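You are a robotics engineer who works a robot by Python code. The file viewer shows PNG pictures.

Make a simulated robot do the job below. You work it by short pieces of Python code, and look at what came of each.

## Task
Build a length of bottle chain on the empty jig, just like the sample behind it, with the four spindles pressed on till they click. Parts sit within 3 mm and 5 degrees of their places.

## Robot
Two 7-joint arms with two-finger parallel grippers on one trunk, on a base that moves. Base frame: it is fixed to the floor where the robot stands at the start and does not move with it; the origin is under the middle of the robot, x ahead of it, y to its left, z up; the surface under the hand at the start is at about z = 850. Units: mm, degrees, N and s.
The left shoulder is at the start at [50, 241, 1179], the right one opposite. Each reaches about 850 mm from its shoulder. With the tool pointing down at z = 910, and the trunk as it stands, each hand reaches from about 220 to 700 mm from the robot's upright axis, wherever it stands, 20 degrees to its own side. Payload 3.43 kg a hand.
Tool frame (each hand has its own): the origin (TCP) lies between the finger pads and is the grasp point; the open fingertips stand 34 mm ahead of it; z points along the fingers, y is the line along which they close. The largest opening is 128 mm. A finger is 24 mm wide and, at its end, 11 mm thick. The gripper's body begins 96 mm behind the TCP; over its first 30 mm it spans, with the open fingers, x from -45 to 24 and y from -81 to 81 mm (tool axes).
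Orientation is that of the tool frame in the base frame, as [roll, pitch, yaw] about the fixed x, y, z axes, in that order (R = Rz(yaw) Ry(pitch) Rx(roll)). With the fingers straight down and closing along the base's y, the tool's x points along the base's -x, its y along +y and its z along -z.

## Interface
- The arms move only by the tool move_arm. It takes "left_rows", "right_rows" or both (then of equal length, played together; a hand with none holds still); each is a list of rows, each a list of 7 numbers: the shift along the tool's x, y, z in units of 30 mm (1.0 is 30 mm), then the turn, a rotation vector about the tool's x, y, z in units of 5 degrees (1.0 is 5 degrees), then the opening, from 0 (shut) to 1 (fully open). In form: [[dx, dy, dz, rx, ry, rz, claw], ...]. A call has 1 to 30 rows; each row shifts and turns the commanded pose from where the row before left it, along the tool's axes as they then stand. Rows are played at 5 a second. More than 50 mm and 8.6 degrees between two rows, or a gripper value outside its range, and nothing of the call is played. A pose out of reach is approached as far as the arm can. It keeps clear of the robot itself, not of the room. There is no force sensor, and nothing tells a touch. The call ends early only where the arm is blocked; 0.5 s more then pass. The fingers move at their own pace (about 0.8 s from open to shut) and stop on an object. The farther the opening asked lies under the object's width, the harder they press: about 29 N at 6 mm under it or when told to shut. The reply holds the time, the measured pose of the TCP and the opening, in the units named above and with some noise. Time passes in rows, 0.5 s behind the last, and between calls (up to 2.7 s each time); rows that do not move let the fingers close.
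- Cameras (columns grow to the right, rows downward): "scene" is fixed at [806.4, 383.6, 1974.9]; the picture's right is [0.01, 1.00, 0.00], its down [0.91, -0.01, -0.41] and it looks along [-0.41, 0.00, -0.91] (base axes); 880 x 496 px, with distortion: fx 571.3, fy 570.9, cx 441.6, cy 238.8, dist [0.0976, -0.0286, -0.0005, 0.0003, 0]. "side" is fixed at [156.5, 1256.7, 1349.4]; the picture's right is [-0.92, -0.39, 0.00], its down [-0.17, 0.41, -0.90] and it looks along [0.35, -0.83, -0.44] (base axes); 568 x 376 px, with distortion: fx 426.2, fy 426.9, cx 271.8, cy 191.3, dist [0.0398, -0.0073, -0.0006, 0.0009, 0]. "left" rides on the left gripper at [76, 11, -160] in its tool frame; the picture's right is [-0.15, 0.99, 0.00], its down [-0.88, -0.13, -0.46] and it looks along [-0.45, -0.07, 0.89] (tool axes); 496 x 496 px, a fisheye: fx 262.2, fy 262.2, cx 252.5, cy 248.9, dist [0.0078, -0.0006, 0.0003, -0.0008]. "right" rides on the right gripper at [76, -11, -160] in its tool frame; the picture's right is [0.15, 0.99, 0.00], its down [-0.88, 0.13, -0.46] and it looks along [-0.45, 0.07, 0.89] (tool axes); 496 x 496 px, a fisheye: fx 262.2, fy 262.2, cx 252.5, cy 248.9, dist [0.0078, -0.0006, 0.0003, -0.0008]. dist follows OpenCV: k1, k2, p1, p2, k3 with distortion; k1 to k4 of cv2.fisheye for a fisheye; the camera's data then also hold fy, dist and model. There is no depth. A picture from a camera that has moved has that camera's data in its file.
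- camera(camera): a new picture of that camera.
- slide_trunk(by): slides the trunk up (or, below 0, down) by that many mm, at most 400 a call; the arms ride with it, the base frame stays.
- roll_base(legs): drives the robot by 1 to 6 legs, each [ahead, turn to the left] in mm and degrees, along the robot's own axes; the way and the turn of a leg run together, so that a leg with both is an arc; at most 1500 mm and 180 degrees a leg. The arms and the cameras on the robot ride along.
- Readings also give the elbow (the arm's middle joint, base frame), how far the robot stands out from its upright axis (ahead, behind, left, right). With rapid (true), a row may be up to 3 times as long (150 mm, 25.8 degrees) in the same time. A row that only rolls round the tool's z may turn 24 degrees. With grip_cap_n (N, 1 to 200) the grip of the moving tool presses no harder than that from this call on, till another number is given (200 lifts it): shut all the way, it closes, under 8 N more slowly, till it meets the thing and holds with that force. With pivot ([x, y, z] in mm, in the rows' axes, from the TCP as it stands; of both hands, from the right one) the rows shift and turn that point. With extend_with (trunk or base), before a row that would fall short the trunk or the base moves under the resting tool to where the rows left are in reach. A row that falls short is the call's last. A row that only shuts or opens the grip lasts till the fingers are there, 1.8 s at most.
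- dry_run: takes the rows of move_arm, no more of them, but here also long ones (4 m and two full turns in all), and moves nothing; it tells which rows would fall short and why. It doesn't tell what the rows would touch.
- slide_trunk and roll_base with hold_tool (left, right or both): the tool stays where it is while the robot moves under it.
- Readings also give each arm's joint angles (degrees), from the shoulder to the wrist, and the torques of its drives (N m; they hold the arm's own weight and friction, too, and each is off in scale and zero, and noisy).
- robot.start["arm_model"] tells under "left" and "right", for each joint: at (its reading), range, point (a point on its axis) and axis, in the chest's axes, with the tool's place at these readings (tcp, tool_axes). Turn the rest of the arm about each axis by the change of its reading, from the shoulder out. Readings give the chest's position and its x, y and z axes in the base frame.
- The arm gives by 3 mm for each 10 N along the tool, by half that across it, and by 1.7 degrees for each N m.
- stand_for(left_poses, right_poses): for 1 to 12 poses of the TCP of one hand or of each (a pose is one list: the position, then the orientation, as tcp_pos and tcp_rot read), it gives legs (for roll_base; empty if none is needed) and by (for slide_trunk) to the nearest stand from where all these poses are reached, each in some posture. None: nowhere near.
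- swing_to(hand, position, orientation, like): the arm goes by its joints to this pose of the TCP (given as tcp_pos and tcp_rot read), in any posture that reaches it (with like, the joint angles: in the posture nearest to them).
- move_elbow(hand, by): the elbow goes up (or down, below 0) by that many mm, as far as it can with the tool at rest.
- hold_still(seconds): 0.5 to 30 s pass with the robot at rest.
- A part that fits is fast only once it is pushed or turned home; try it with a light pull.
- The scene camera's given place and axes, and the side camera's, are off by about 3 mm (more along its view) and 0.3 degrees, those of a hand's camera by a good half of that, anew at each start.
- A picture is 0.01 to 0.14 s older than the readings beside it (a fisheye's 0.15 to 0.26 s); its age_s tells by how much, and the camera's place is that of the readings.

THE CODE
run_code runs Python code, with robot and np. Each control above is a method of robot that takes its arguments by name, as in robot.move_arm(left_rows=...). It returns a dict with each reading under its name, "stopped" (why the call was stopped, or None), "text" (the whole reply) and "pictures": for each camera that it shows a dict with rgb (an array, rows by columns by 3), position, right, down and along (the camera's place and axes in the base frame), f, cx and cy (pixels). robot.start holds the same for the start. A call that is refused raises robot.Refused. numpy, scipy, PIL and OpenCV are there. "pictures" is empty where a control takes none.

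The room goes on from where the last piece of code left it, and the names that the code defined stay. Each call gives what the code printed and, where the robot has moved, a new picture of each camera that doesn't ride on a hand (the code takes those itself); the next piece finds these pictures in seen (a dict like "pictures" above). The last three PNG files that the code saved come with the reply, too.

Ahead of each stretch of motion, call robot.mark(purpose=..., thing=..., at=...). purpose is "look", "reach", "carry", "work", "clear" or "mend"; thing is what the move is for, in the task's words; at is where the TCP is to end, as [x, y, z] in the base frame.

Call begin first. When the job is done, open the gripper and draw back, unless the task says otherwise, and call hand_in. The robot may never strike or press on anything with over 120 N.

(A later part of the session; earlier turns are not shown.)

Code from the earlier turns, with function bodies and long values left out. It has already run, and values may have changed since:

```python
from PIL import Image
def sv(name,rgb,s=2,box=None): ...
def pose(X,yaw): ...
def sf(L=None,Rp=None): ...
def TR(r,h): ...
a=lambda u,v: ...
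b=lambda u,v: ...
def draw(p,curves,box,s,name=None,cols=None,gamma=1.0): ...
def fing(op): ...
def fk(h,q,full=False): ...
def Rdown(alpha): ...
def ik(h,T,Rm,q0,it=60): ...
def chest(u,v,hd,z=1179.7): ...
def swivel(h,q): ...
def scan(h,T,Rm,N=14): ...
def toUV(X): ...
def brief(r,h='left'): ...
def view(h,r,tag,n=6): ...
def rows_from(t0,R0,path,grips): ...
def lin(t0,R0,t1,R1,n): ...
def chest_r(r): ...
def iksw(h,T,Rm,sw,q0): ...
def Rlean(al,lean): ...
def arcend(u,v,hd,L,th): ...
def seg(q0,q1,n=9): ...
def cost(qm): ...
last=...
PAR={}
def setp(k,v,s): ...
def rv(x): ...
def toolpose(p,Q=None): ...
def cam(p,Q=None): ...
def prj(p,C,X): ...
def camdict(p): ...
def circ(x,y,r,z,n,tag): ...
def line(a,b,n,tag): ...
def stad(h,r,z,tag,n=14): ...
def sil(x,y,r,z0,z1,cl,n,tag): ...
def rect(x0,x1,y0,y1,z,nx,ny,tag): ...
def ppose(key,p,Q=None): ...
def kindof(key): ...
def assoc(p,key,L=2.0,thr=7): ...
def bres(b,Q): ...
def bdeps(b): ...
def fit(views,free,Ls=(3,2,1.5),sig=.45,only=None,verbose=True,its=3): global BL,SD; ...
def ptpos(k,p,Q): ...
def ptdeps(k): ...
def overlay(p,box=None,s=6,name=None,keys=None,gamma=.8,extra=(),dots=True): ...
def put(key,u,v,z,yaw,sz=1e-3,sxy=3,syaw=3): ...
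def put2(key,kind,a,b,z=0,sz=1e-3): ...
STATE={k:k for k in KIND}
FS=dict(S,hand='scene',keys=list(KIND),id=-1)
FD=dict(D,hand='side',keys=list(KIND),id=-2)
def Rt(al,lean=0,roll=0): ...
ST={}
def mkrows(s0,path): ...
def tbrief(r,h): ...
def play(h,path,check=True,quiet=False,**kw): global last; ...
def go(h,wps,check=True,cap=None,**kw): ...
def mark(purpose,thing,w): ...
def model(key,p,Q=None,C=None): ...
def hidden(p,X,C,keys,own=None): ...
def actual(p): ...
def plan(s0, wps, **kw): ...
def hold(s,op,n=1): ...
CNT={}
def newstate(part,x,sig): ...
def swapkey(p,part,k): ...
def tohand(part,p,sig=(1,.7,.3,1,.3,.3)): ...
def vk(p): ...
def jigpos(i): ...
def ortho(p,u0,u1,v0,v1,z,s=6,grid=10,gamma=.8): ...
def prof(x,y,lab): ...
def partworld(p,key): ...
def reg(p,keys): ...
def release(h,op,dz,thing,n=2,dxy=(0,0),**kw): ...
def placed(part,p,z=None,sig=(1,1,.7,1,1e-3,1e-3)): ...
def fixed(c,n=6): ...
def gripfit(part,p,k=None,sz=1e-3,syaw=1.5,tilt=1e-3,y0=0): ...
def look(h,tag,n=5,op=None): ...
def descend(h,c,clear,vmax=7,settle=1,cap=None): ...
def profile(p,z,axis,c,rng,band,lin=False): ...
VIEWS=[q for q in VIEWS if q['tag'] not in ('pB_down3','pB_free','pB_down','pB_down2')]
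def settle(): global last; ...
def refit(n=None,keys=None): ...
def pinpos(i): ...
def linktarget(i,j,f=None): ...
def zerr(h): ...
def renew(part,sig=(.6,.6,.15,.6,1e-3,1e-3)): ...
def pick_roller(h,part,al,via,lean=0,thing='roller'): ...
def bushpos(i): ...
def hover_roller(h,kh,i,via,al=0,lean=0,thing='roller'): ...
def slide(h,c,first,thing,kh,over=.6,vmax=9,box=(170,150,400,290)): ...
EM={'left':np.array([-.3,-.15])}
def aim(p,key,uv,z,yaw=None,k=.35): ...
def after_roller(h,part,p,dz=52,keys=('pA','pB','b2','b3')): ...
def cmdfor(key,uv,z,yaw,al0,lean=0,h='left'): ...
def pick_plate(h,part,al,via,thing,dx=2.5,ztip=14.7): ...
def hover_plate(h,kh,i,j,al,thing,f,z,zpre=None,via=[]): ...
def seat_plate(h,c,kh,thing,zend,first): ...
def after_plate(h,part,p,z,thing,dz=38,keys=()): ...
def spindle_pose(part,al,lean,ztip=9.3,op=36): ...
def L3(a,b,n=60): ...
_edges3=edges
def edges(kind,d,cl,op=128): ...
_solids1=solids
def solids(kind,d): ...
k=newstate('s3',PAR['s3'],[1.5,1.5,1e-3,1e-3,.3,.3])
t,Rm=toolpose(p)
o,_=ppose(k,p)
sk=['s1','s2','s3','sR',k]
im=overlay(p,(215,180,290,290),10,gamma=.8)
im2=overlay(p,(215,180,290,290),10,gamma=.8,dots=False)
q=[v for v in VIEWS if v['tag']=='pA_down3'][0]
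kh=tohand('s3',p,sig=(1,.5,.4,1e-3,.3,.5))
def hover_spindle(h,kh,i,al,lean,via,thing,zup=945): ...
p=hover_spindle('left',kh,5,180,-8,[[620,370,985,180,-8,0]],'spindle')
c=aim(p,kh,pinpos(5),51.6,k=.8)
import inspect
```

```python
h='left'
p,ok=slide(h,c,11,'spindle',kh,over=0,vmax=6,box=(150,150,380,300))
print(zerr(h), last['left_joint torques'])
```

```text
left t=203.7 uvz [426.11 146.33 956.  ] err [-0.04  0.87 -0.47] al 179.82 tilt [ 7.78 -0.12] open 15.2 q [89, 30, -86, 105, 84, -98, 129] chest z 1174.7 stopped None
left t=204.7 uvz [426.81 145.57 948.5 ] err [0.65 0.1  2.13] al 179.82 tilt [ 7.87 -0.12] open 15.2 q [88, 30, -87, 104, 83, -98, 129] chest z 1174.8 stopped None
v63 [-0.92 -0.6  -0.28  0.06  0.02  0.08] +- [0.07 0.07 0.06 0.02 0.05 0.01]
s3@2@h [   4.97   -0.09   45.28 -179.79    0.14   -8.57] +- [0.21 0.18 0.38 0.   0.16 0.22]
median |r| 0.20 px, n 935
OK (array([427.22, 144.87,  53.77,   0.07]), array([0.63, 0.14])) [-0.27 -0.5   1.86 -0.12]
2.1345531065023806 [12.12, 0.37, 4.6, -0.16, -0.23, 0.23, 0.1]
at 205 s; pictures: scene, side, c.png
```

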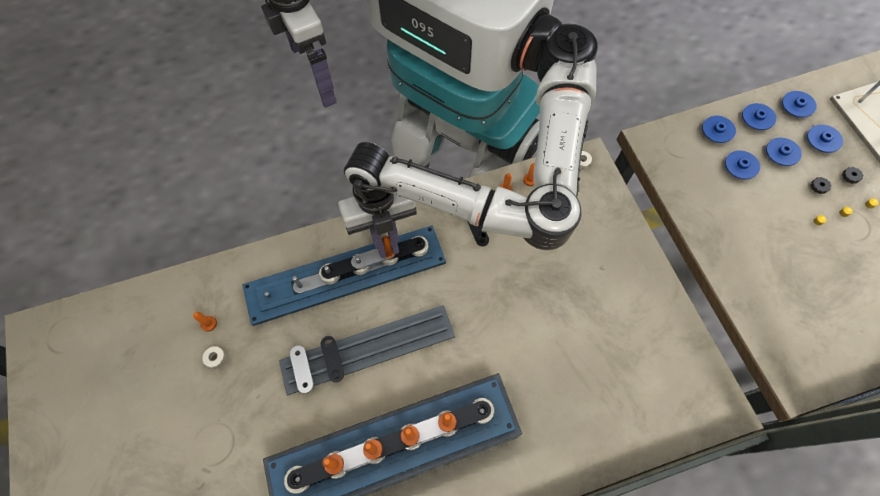

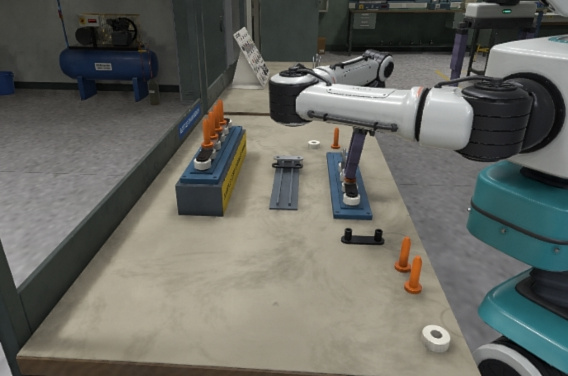

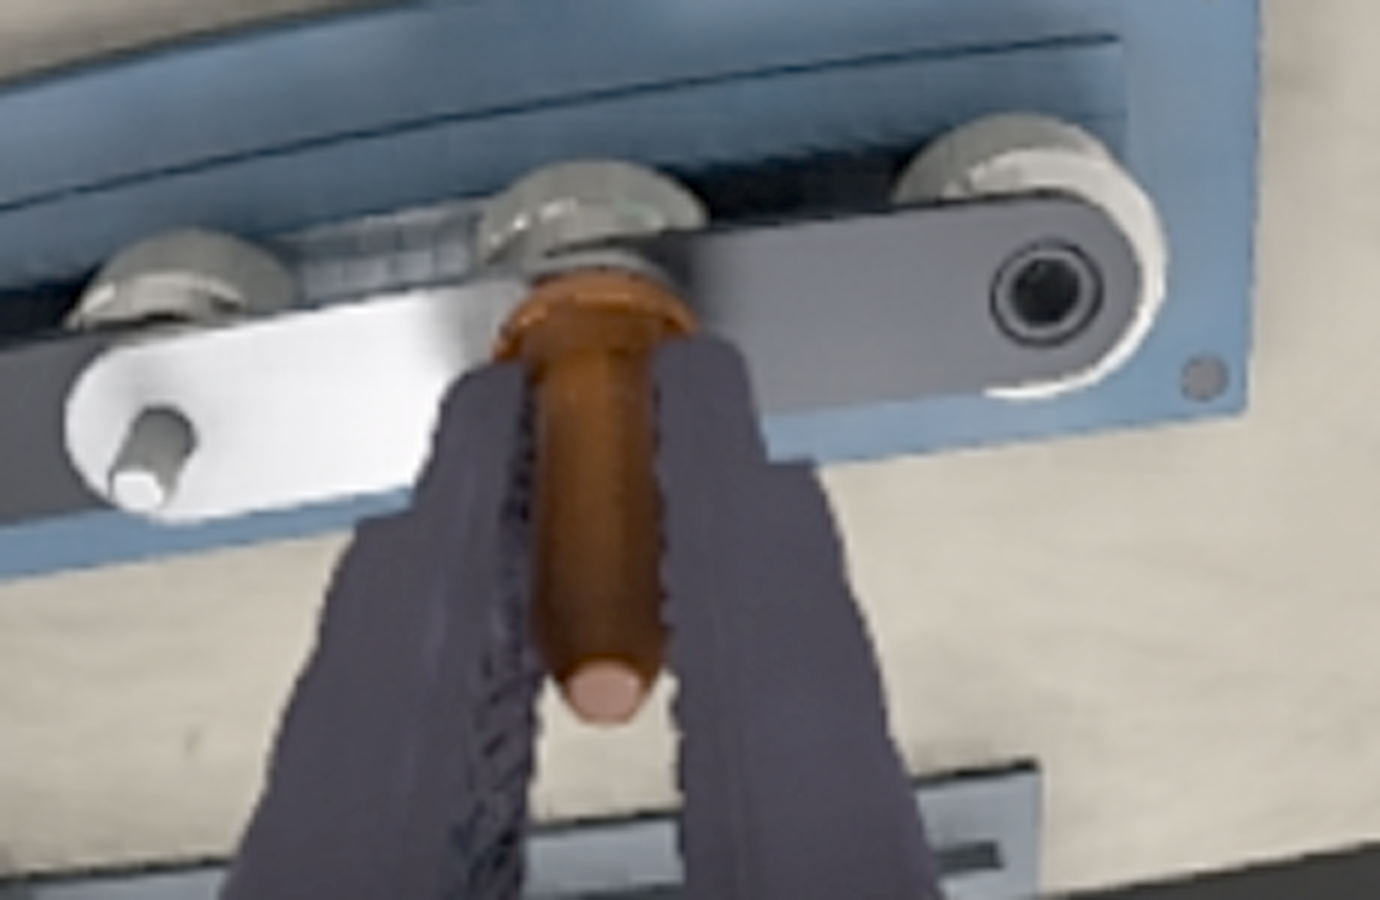

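```python
def inhand_again(part,p,kh,sig=(.7,.4,1.5,1e-3,.7,1.2)):
    CNT[part]=CNT.get(part,0)+1; k='%s@%d@h'%(part,CNT[part]); setp(k,PAR[kh],sig); swapkey(p,part,k); STATE[part]=k; return k
c2=c.copy(); c2[2]-=7
mark('work','spindle',c2)
r=go(h,[c2],vmax=3,acc=3); settle()
p=look(h,kh+'_press'); k2=inhand_again('s3',p,kh); fit([p],[vk(p),k2],Ls=(3,2,1.5,1.5)); VIEWS.pop()
print(partworld(p,k2),actual(p),zerr(h),last['left_joint torques']); overlay(p,(150,150,380,300),6,'c.png',gamma=.65,dots=False)
```

```text
left t=205.6 uvz [426.77 144.53 947.4 ] err [ 0.62 -0.94  8.03] al 179.82 tilt [ 7.97 -0.13] open 15.2 q [88, 30, -87, 104, 83, -98, 129] chest z 1174.5 stopped None
v64 [-1.57  0.45 -0.28  0.06  0.08  0.04] +- [0.07 0.07 0.06 0.02 0.05 0.01]
s3@3@h [   4.94    0.     45.42 -179.79    0.03   -8.61] +- [0.29 0.2  1.05 0.   0.19 0.4 ]
median |r| 0.20 px, n 921
(array([426.78, 144.94,  52.44,   0.1 ]), array([0.43, 0.07])) [-0.95 -0.49  7.66 -0.1 ] 7.934553106502335 [8.53, -0.07, 1.95, -0.25, -0.01, 0.82, 0.12]
at 206 s; pictures: scene, side, c.png
```

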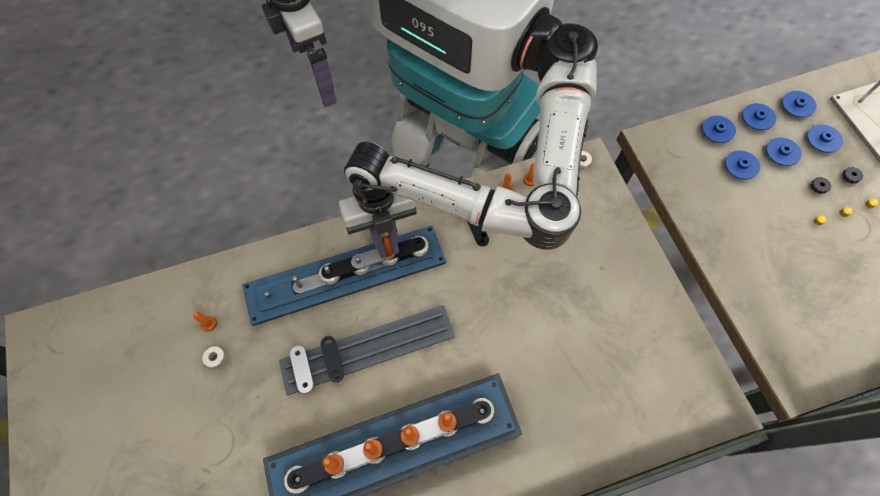

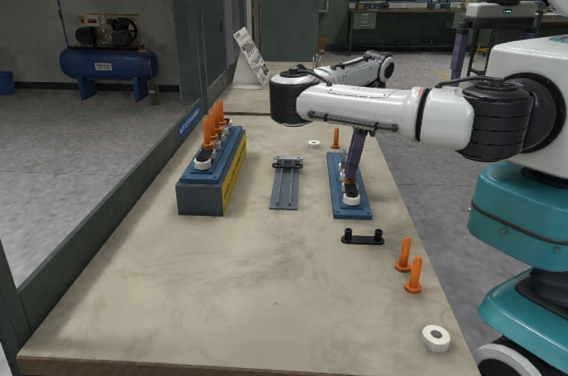

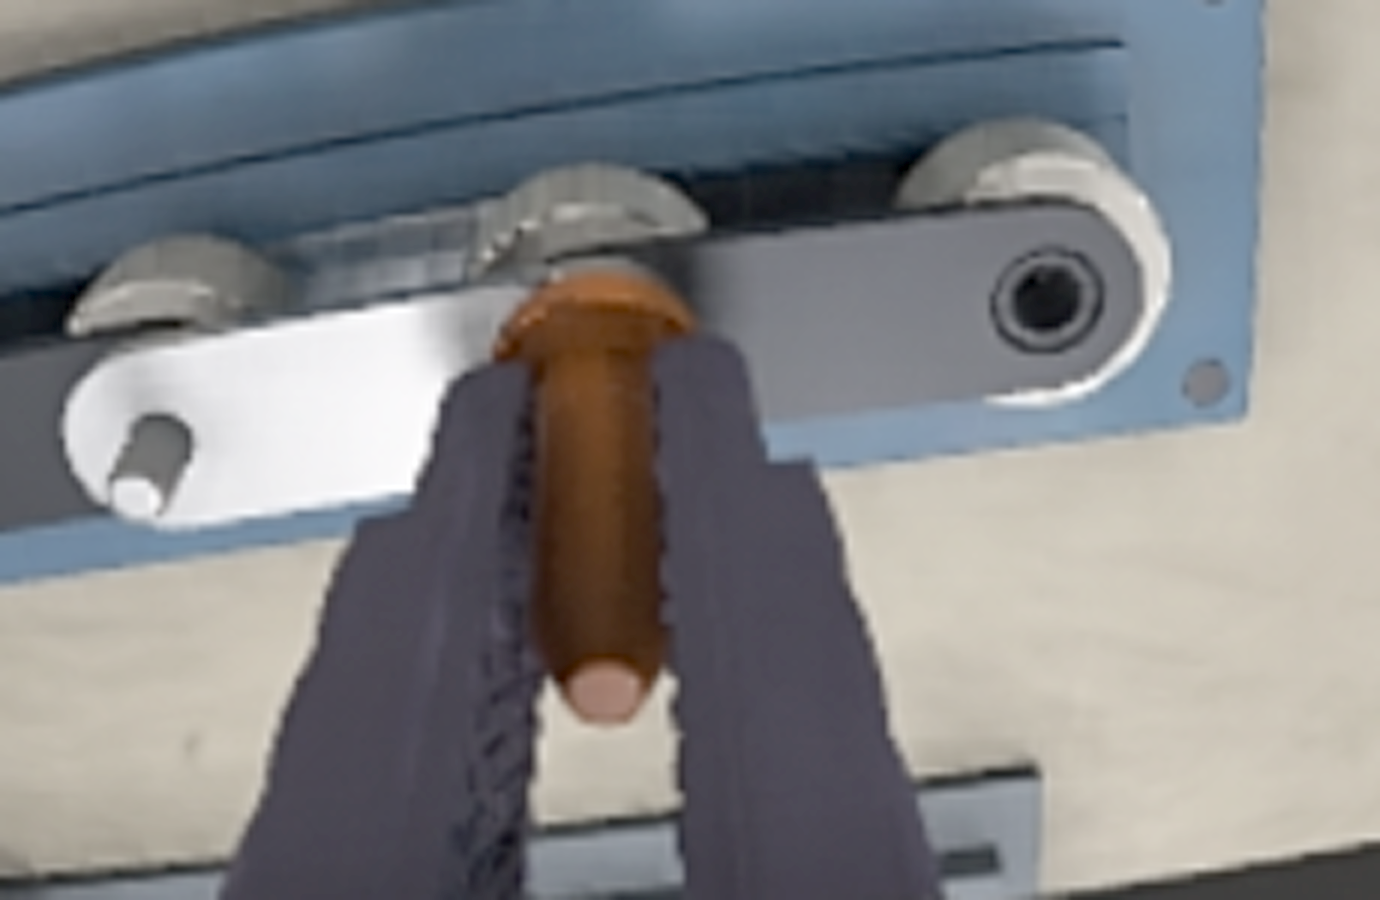

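```python
c3=c2.copy(); c3[2]-=5
r=go(h,[c3],vmax=2.5,acc=3); settle()
p=look(h,kh+'_press2'); k3=inhand_again('s3',p,kh); fit([p],[vk(p),k3],Ls=(3,2,1.5,1.5)); VIEWS.pop()
print(partworld(p,k3),actual(p),zerr(h),last['left_joint torques'], 'tool z',toolpose(p)[0][2]); overlay(p,(150,150,380,300),6,'c.png',gamma=.65,dots=False)
```

```text
left t=207.0 uvz [426.64 144.46 947.3 ] err [ 0.49 -1.   12.93] al 179.92 tilt [ 8.27 -0.21] open 15.2 q [88, 29, -87, 104, 82, -98, 129] chest z 1174.7 stopped None
v65 [-1.45  0.54 -0.36  0.05  0.05  0.04] +- [0.08 0.07 0.06 0.02 0.05 0.01]
s3@4@h [   4.93    0.01   45.72 -179.79   -0.04   -8.81] +- [0.31 0.21 1.05 0.   0.2  0.41]
median |r| 0.20 px, n 925
(array([426.76, 144.82,  52.07,   0.14]), array([0.54, 0.11])) [-1.08 -0.52 12.58 -0.05] 12.934553106502335 [3.89, -0.82, -1.06, -0.44, 0.11, 1.55, 0.11] tool z 946.941302743271
at 208 s; pictures: scene, side, c.png
```

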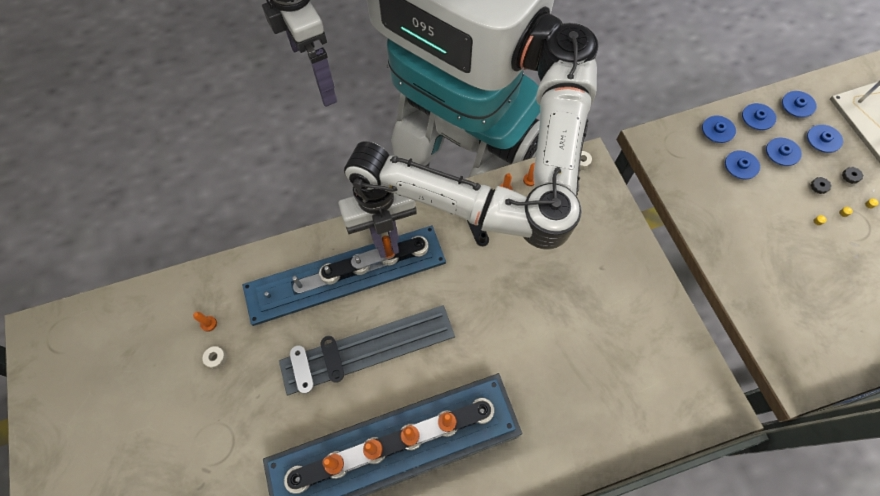

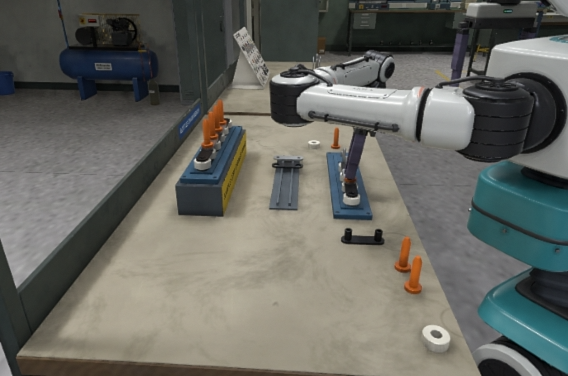

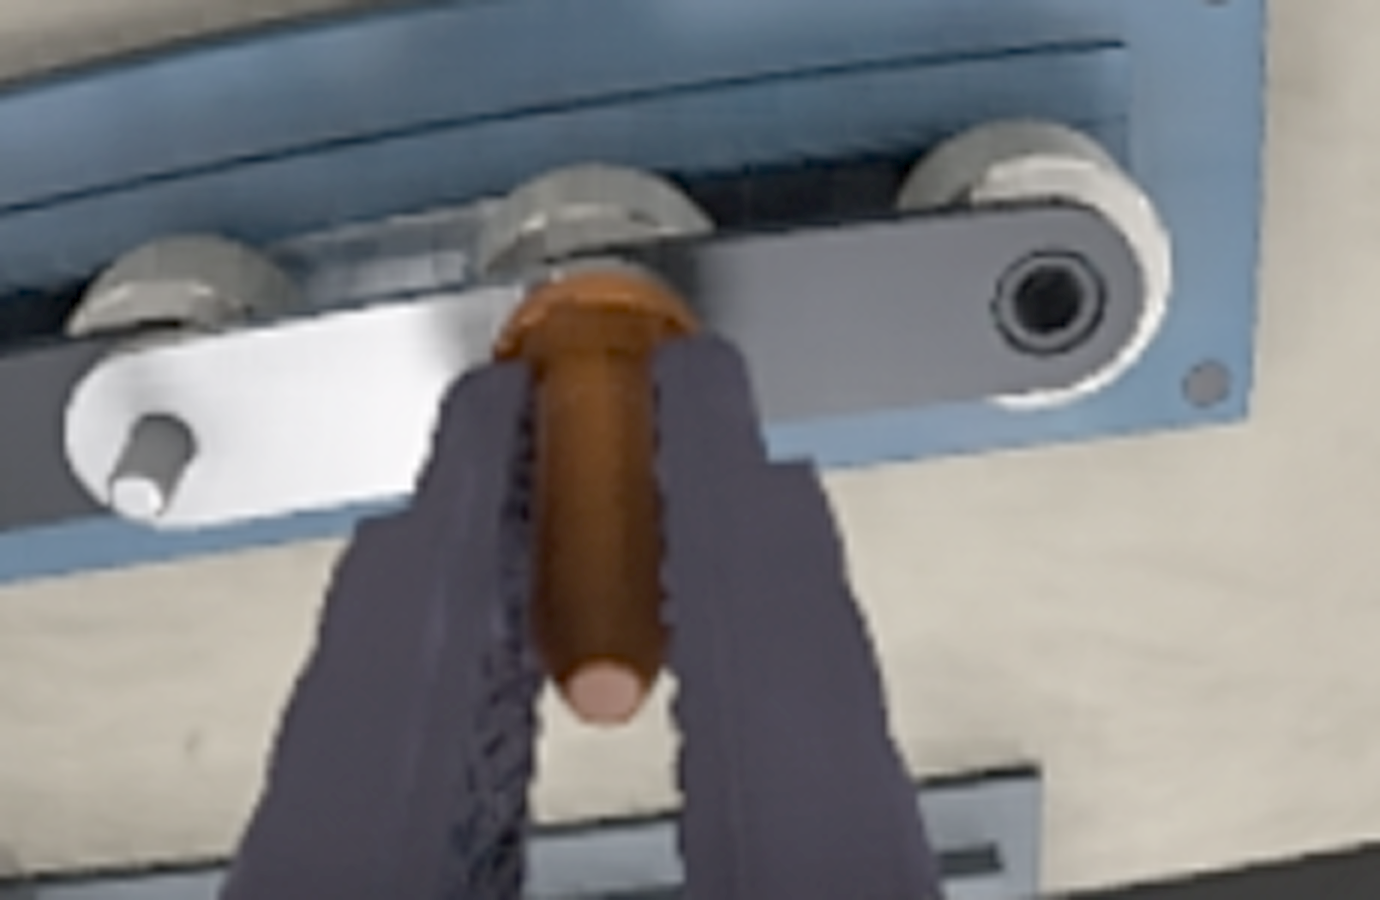

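```python
p_press=p
c4=c3.copy(); c4[2]=950.6
mark('work','spindle',c4)
r=go(h,[c4],vmax=6,acc=4); settle()
p=look(h,kh+'_pull'); k4=inhand_again('s3',p,kh); VIEWS.pop()
tmp=[]
old=dict(STATE)
for q in ['pB','o2','i3','b3','r5','r4','r2','i2','b2']:
    k=newstate(q,PAR[STATE[q]],[.7,.7,2,.7 if q[0]!='r' else 1e-3,2,2]); swapkey(p,q,k); tmp.append(k)
fit([p],[vk(p),k4]+tmp,Ls=(3,2,1.5,1.5))
for q in ['pB','o2','i3','b3','r5','r4','r2','i2','b2']: print(q,PAR[STATE[q]]-PAR[old[q]]); STATE[q]=old[q]
print(partworld(p,k4),actual(p),zerr(h),last['left_joint torques'], 'tool z',toolpose(p)[0][2]); overlay(p,(150,150,380,300),6,'c.png',gamma=.65,dots=False)
overlay(p_press,(150,150,380,300),6,'b.png',gamma=.65,dots=False)
```

```text
left t=208.8 uvz [427.24 144.37 949.2 ] err [ 1.09 -1.1  -1.4 ] al 179.82 tilt [7.78 0.08] open 15.2 q [88, 30, -86, 104, 83, -98, 128] chest z 1174.3 stopped None
v66 [-1.51  0.84 -1.09  0.01  0.07  0.03] +- [0.09 0.11 0.07 0.02 0.06 0.01]
s3@5@h [   4.95    0.03   45.62 -179.79   -0.04   -8.75] +- [0.3  0.21 1.05 0.   0.2  0.41]
pB@16 [427.33 113.16  14.38  90.64  -0.39   0.54] +- [0.4  0.58 1.26 0.56 1.09 0.93]
o2@5 [427.19 113.31  46.18  90.9   -0.85  -0.5 ] +- [0.46 0.4  1.09 0.52 1.08 1.75]
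i3@5 [427.29 177.17  43.21  90.09  -0.57   0.24] +- [0.46 0.29 1.01 0.45 1.01 1.14]
b3@8 [427.05 176.77  19.91  89.6   -1.    -0.23] +- [0.43 0.48 1.16 0.58 1.12 1.  ]
r5@4 [426.9  144.28  24.02 -55.    -0.28   0.3 ] +- [0.6  0.59 1.67 0.   1.54 1.55]
r4@4 [427.11  81.14  24.75 -24.92   1.36  -0.08] +- [0.56 0.57 1.5  0.   1.5  1.53]
r2@4 [427.51 209.36  24.45  -0.11  -0.29  -0.85] +- [0.54 0.4  0.89 0.   1.19 0.8 ]
i2@5 [427.36  49.4   41.91  89.6    0.96   0.23] +- [0.37 0.53 0.78 0.44 0.91 1.02]
b2@10 [427.45  50.32  18.5  -91.06   0.46   0.17] +- [0.43 0.62 1.03 0.62 1.62 1.5 ]
median |r| 0.10 px, n 905
pB [ 0.21  0.31  0.23 -0.03 -0.39  0.54]
o2 [-0.19  0.33 -0.59 -0.1  -0.8  -0.51]
i3 [ 0.1   0.81  2.28  0.59 -0.57  0.24]
b3 [ 0.02  0.22  0.96  0.04 -1.   -0.23]
r5 [ 0.1   0.08  0.23  0.   -0.28  0.3 ]
r4 [-0.15 -0.43  0.91  0.    1.36 -0.08]
r2 [-0.31  0.49  0.58  0.   -0.29 -0.85]
i2 [ 0.51  0.05  1.1  -0.12  0.9   0.19]
b2 [ 0.24  0.2  -0.47 -0.18  0.46  0.17]
(array([427.1 , 145.29,  53.82,   0.06]), array([ 0.96, -0.16])) [-0.32 -0.29 -1.99 -0.17] -0.8999999999999773 [17.14, 0.23, 7.69, -0.27, -0.38, -0.42, 0.07] tool z 948.6125527077123
at 209 s; pictures: scene, side, c.png, b.png
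```

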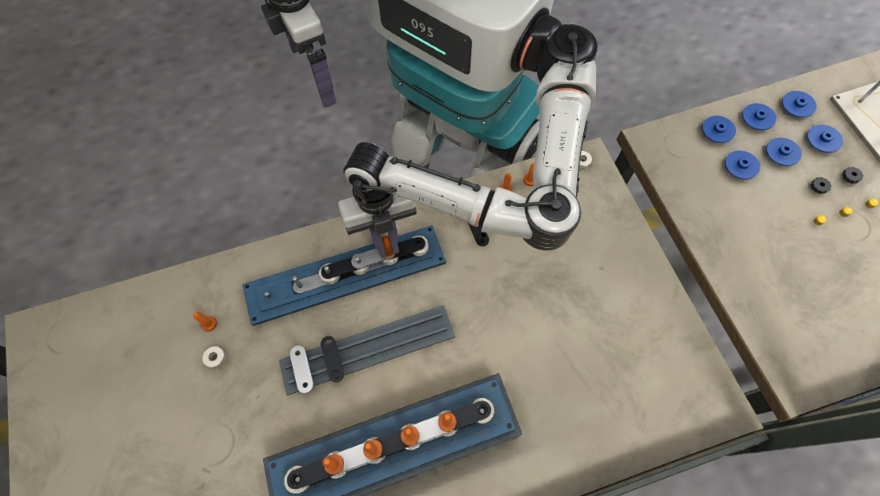

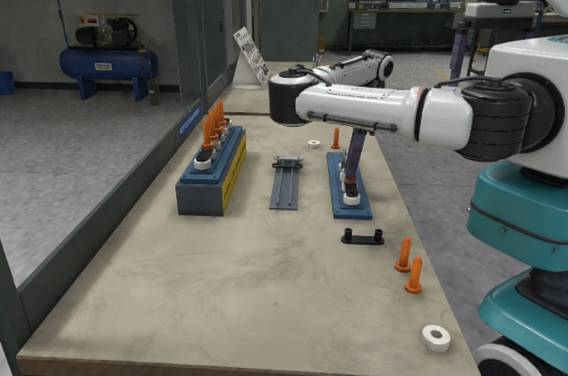

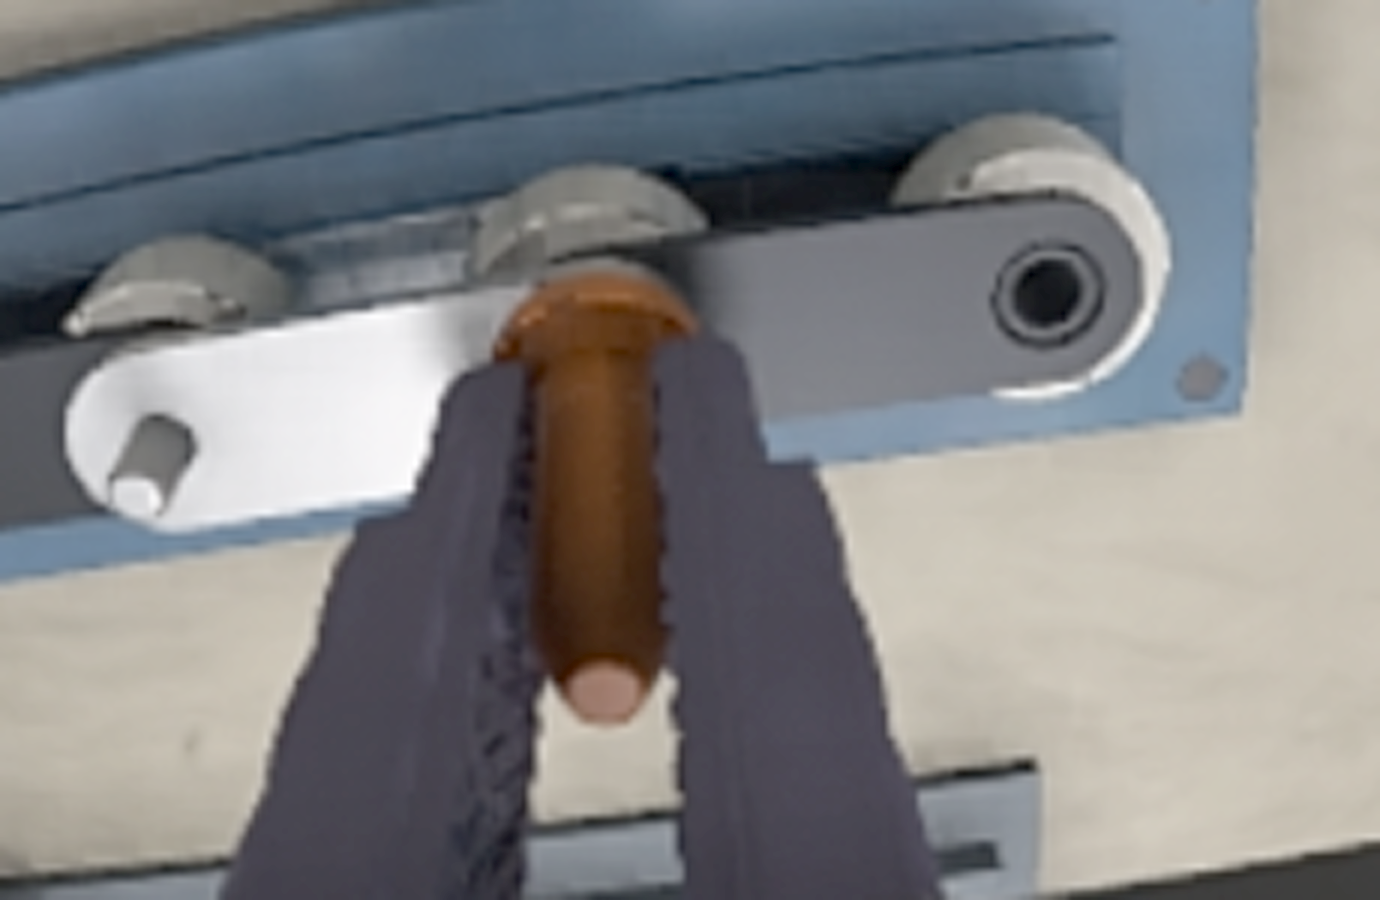

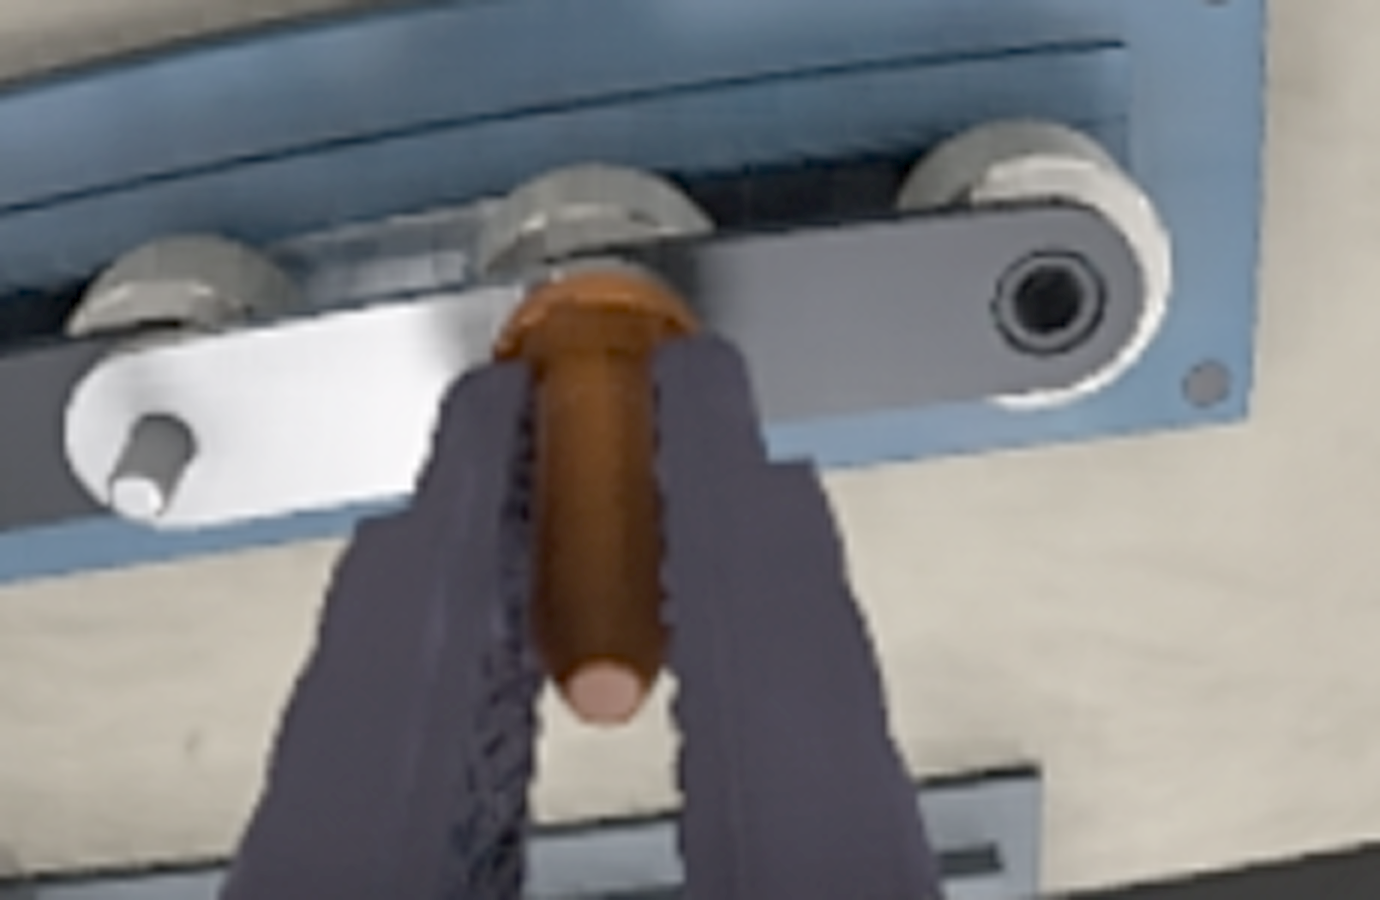

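```python
c5=c4.copy(); c5[2]=946.0
s1=c5.copy(); s1[5]=36
up=s1.copy(); up[2]=1030
park=np.array([615,335,1075,180,0,36.])
pth=plan(s1,[up,park],rad=30,vmax=38,acc=12)
mark('work','spindle',c5); r=go(h,[c5],vmax=5,acc=5)
print(len(pth))
ks=[placed('s3',p_press,z=52.2,sig=(1,1,1.5,1e-3,1,1))]; STATE['s3']=ks[0]
ks+=[renew(q,(.5,.5,.3,.5,1e-3,1e-3)) for q in ('pB','o2','i3','b3','i2','b2','pA')]
mark('clear','spindle',up)
r=play(h,np.vstack([hold(s1,36,2),plan(s1,[up],vmax=30,acc=10)]))
q=look(h,'s3_after'); fit([q],[vk(q)]+ks,Ls=(3,2,1.5)); overlay(q,(170,110,370,260),7,'a.png',gamma=.65)
overlay(q,(170,110,370,260),7,'b.png',gamma=.65,dots=False)
```

```text
left t=210.0 uvz [425.13 144.98 946.8 ] err [-1.02 -0.49  0.8 ] al 179.82 tilt [ 7.97 -0.13] open 15.2 q [88, 30, -86, 105, 83, -98, 128] chest z 1173.7 stopped None
13
left t=212.5 uvz [ 426.53  146.61 1030.  ] err [0.37 1.15 0.  ] al 179.62 tilt [ 7.97 -0.15] open 36.0 q [99, 29, -85, 103, 93, -102, 128] chest z 1178.1 stopped None
v67 [-0.66 -0.51 -3.31  0.01  0.15  0.1 ] +- [0.15 0.14 0.09 0.02 0.05 0.01]
s3@6 [426.9  145.    52.34   0.14  -0.15   0.8 ] +- [0.37 0.15 0.97 0.   0.16 0.23]
pB@17 [427.22 113.22  14.16  90.92   0.     0.  ] +- [0.21 0.27 0.29 0.41 0.   0.  ]
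o2@6 [427.79 112.93  46.86  90.87  -0.06   0.02] +- [0.16 0.23 0.29 0.28 0.   0.  ]
i3@6 [427.7  176.64  41.05  89.83  -0.    -0.  ] +- [0.16 0.18 0.29 0.25 0.   0.  ]
b3@9 [426.9  176.59  18.91  89.86   0.     0.  ] +- [0.19 0.17 0.29 0.32 0.   0.  ]
i2@6 [427.36  49.6   40.83  89.71   0.06   0.04] +- [0.16 0.29 0.28 0.27 0.   0.  ]
b2@11 [426.75  49.8   18.98 -91.22   0.     0.  ] +- [0.21 0.42 0.29 0.43 0.   0.  ]
pA@9 [427.06 -13.4   14.28  90.52   0.     0.  ] +- [0.15 0.24 0.27 0.21 0.   0.  ]
median |r| 0.11 px, n 1214
at 213 s; pictures: scene, side, a.png, b.png
```

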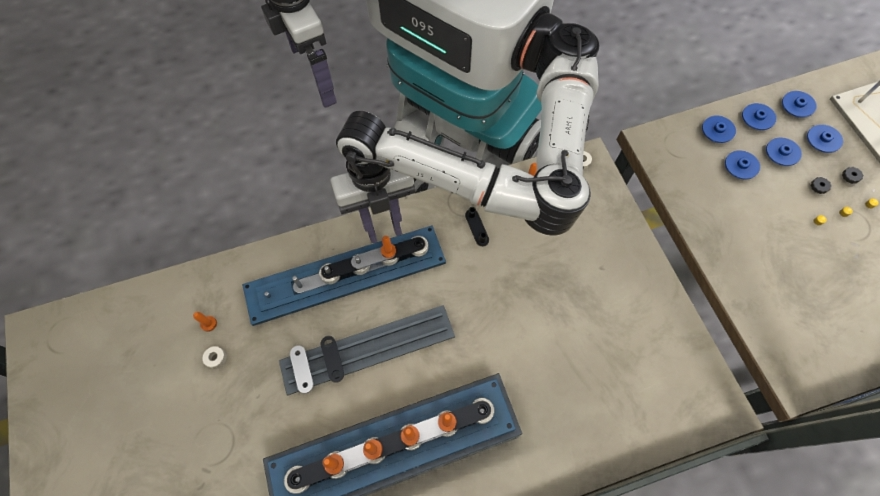

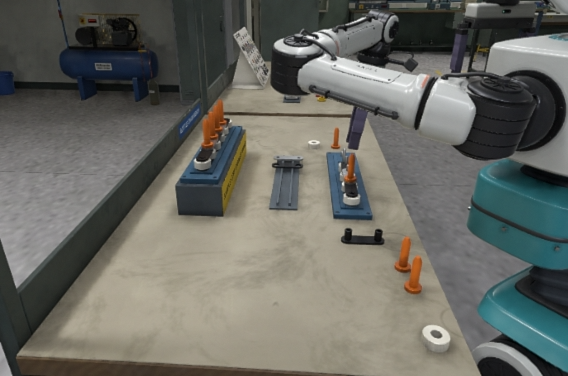

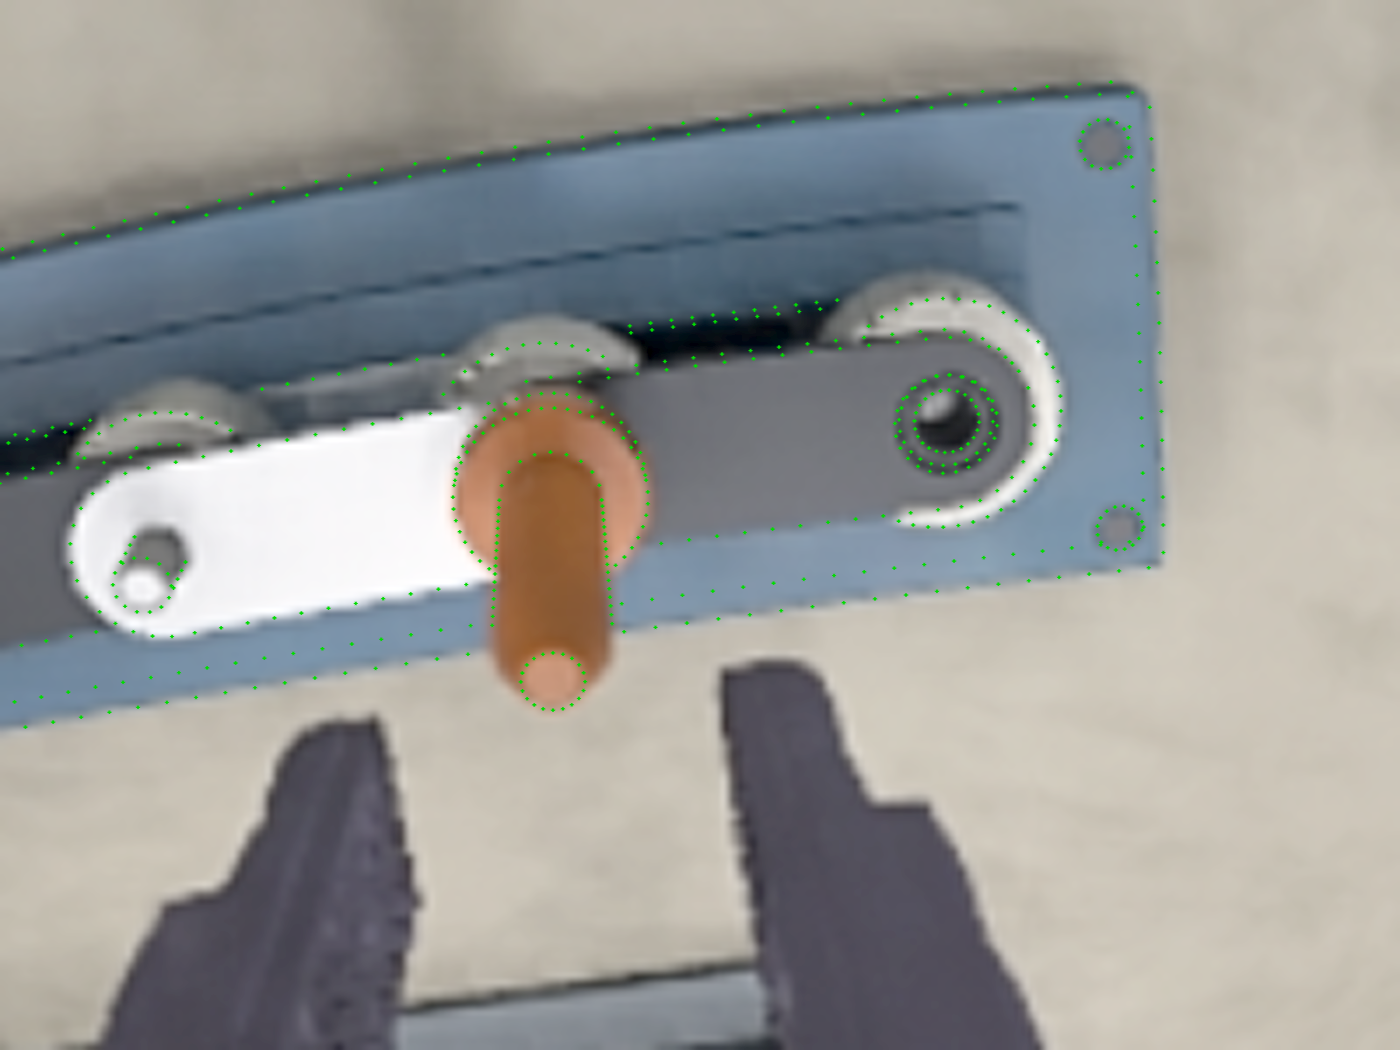

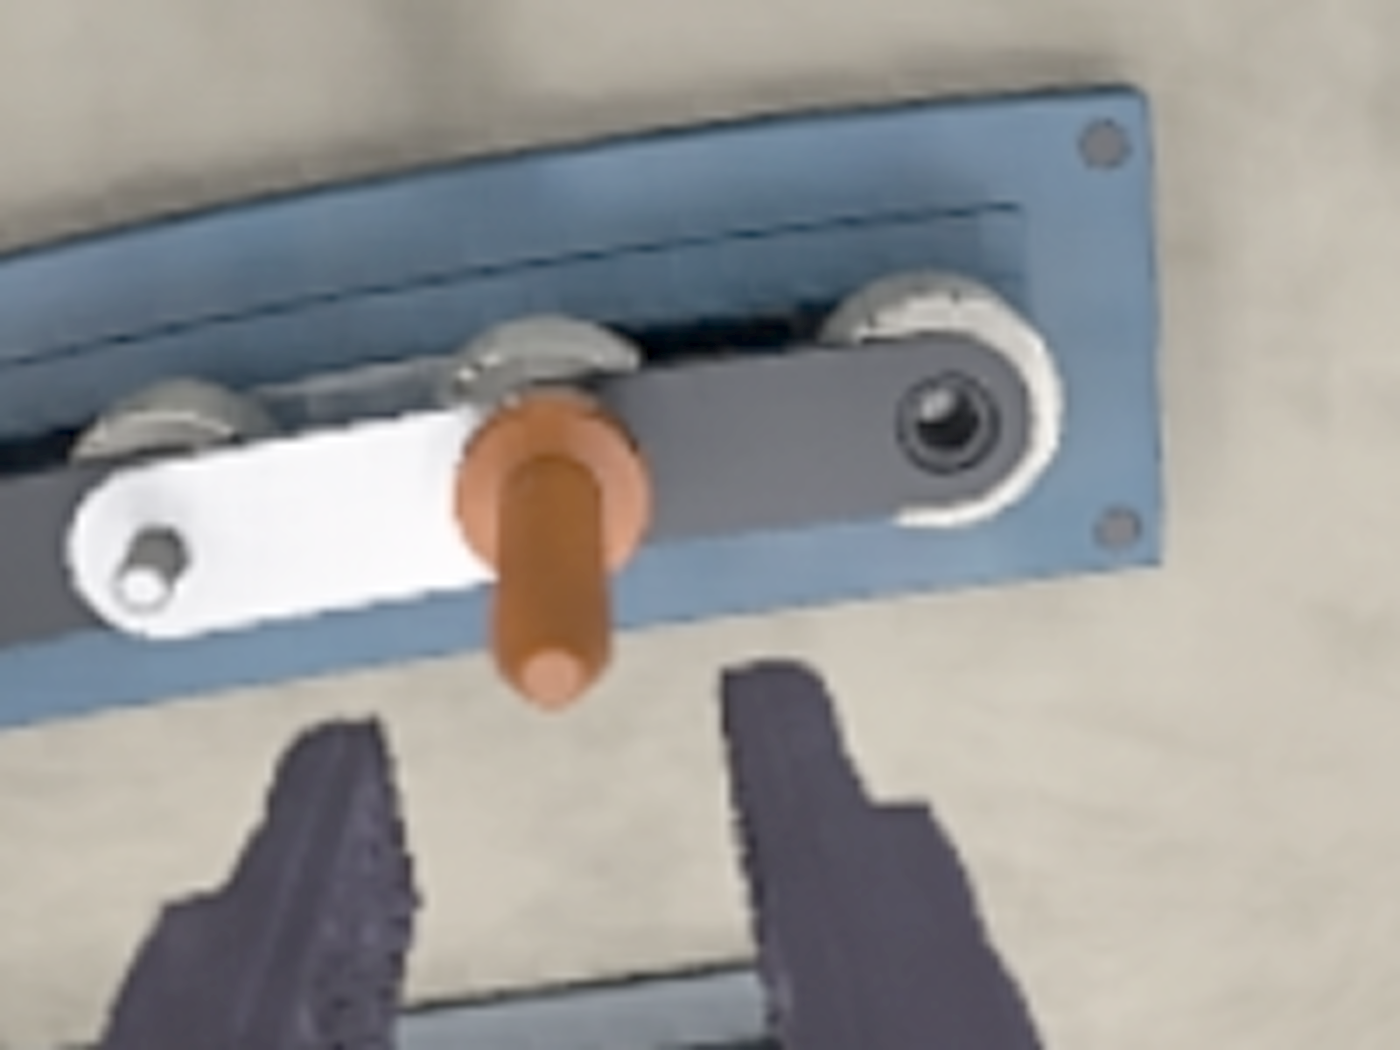

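```python
import types
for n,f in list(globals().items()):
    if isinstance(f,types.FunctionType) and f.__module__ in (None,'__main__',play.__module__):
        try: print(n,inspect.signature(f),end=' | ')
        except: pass
A=fixed('scene'); B=fixed('side')
sv('a.png',A['rgb'],4,(340,0,680,240)); sv('b.png',B['rgb'],4,(380,120,568,376))
```

```text
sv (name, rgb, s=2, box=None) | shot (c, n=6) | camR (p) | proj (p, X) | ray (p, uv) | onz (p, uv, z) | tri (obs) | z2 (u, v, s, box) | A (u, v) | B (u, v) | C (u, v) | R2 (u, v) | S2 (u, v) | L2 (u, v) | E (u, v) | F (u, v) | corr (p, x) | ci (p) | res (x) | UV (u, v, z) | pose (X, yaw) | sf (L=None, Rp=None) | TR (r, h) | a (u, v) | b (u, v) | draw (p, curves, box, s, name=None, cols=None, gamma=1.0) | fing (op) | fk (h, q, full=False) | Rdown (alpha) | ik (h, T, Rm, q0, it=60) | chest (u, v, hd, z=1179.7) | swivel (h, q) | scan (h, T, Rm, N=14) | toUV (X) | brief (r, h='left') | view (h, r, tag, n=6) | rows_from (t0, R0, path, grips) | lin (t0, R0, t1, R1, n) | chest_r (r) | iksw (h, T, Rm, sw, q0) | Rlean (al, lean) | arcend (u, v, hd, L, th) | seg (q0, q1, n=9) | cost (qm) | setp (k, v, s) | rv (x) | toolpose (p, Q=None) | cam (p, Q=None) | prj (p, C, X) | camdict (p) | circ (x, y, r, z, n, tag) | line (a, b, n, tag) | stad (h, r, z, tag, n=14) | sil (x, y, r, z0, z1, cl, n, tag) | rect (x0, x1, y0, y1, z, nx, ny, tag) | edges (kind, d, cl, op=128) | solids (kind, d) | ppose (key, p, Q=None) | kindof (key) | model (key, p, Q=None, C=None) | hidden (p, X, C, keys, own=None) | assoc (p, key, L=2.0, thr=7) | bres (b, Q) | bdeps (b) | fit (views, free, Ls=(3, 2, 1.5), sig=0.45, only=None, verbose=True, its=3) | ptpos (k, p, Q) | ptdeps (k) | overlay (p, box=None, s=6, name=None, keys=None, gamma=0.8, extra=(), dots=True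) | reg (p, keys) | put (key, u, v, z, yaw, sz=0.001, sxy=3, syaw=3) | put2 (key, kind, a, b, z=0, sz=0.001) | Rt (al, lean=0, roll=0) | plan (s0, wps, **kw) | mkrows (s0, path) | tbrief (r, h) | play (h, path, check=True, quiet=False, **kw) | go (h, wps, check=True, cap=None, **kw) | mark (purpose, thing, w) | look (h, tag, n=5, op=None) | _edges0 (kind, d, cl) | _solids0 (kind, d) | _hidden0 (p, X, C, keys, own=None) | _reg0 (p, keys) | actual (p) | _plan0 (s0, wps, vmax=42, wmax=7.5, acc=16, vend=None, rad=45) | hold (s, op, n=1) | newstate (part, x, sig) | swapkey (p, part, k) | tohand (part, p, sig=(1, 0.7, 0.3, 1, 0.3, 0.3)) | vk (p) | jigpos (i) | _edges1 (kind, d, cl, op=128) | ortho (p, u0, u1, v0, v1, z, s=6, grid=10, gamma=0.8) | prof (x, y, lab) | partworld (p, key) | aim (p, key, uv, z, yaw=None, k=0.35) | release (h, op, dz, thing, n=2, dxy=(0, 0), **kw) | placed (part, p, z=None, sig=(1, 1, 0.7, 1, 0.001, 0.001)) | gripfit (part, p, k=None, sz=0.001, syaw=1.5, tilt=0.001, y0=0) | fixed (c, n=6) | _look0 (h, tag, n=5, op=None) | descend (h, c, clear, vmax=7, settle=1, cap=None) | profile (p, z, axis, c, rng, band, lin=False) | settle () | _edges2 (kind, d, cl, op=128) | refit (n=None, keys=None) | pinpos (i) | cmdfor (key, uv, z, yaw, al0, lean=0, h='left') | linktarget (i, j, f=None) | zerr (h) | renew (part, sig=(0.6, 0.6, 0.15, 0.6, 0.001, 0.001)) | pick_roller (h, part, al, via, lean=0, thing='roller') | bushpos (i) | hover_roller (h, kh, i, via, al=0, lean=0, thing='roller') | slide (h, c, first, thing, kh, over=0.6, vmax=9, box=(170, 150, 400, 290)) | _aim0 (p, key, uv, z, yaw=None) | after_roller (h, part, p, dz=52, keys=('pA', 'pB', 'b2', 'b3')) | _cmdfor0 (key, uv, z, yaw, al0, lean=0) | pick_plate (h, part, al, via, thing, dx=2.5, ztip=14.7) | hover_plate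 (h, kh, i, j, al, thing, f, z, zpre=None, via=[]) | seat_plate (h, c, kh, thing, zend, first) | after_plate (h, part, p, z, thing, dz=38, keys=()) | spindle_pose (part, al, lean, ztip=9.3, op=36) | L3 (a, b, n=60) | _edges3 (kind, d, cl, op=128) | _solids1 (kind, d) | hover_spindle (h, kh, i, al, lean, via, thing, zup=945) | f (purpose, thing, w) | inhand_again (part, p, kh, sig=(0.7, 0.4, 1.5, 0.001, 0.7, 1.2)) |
at 213 s; pictures: a.png, b.png
```

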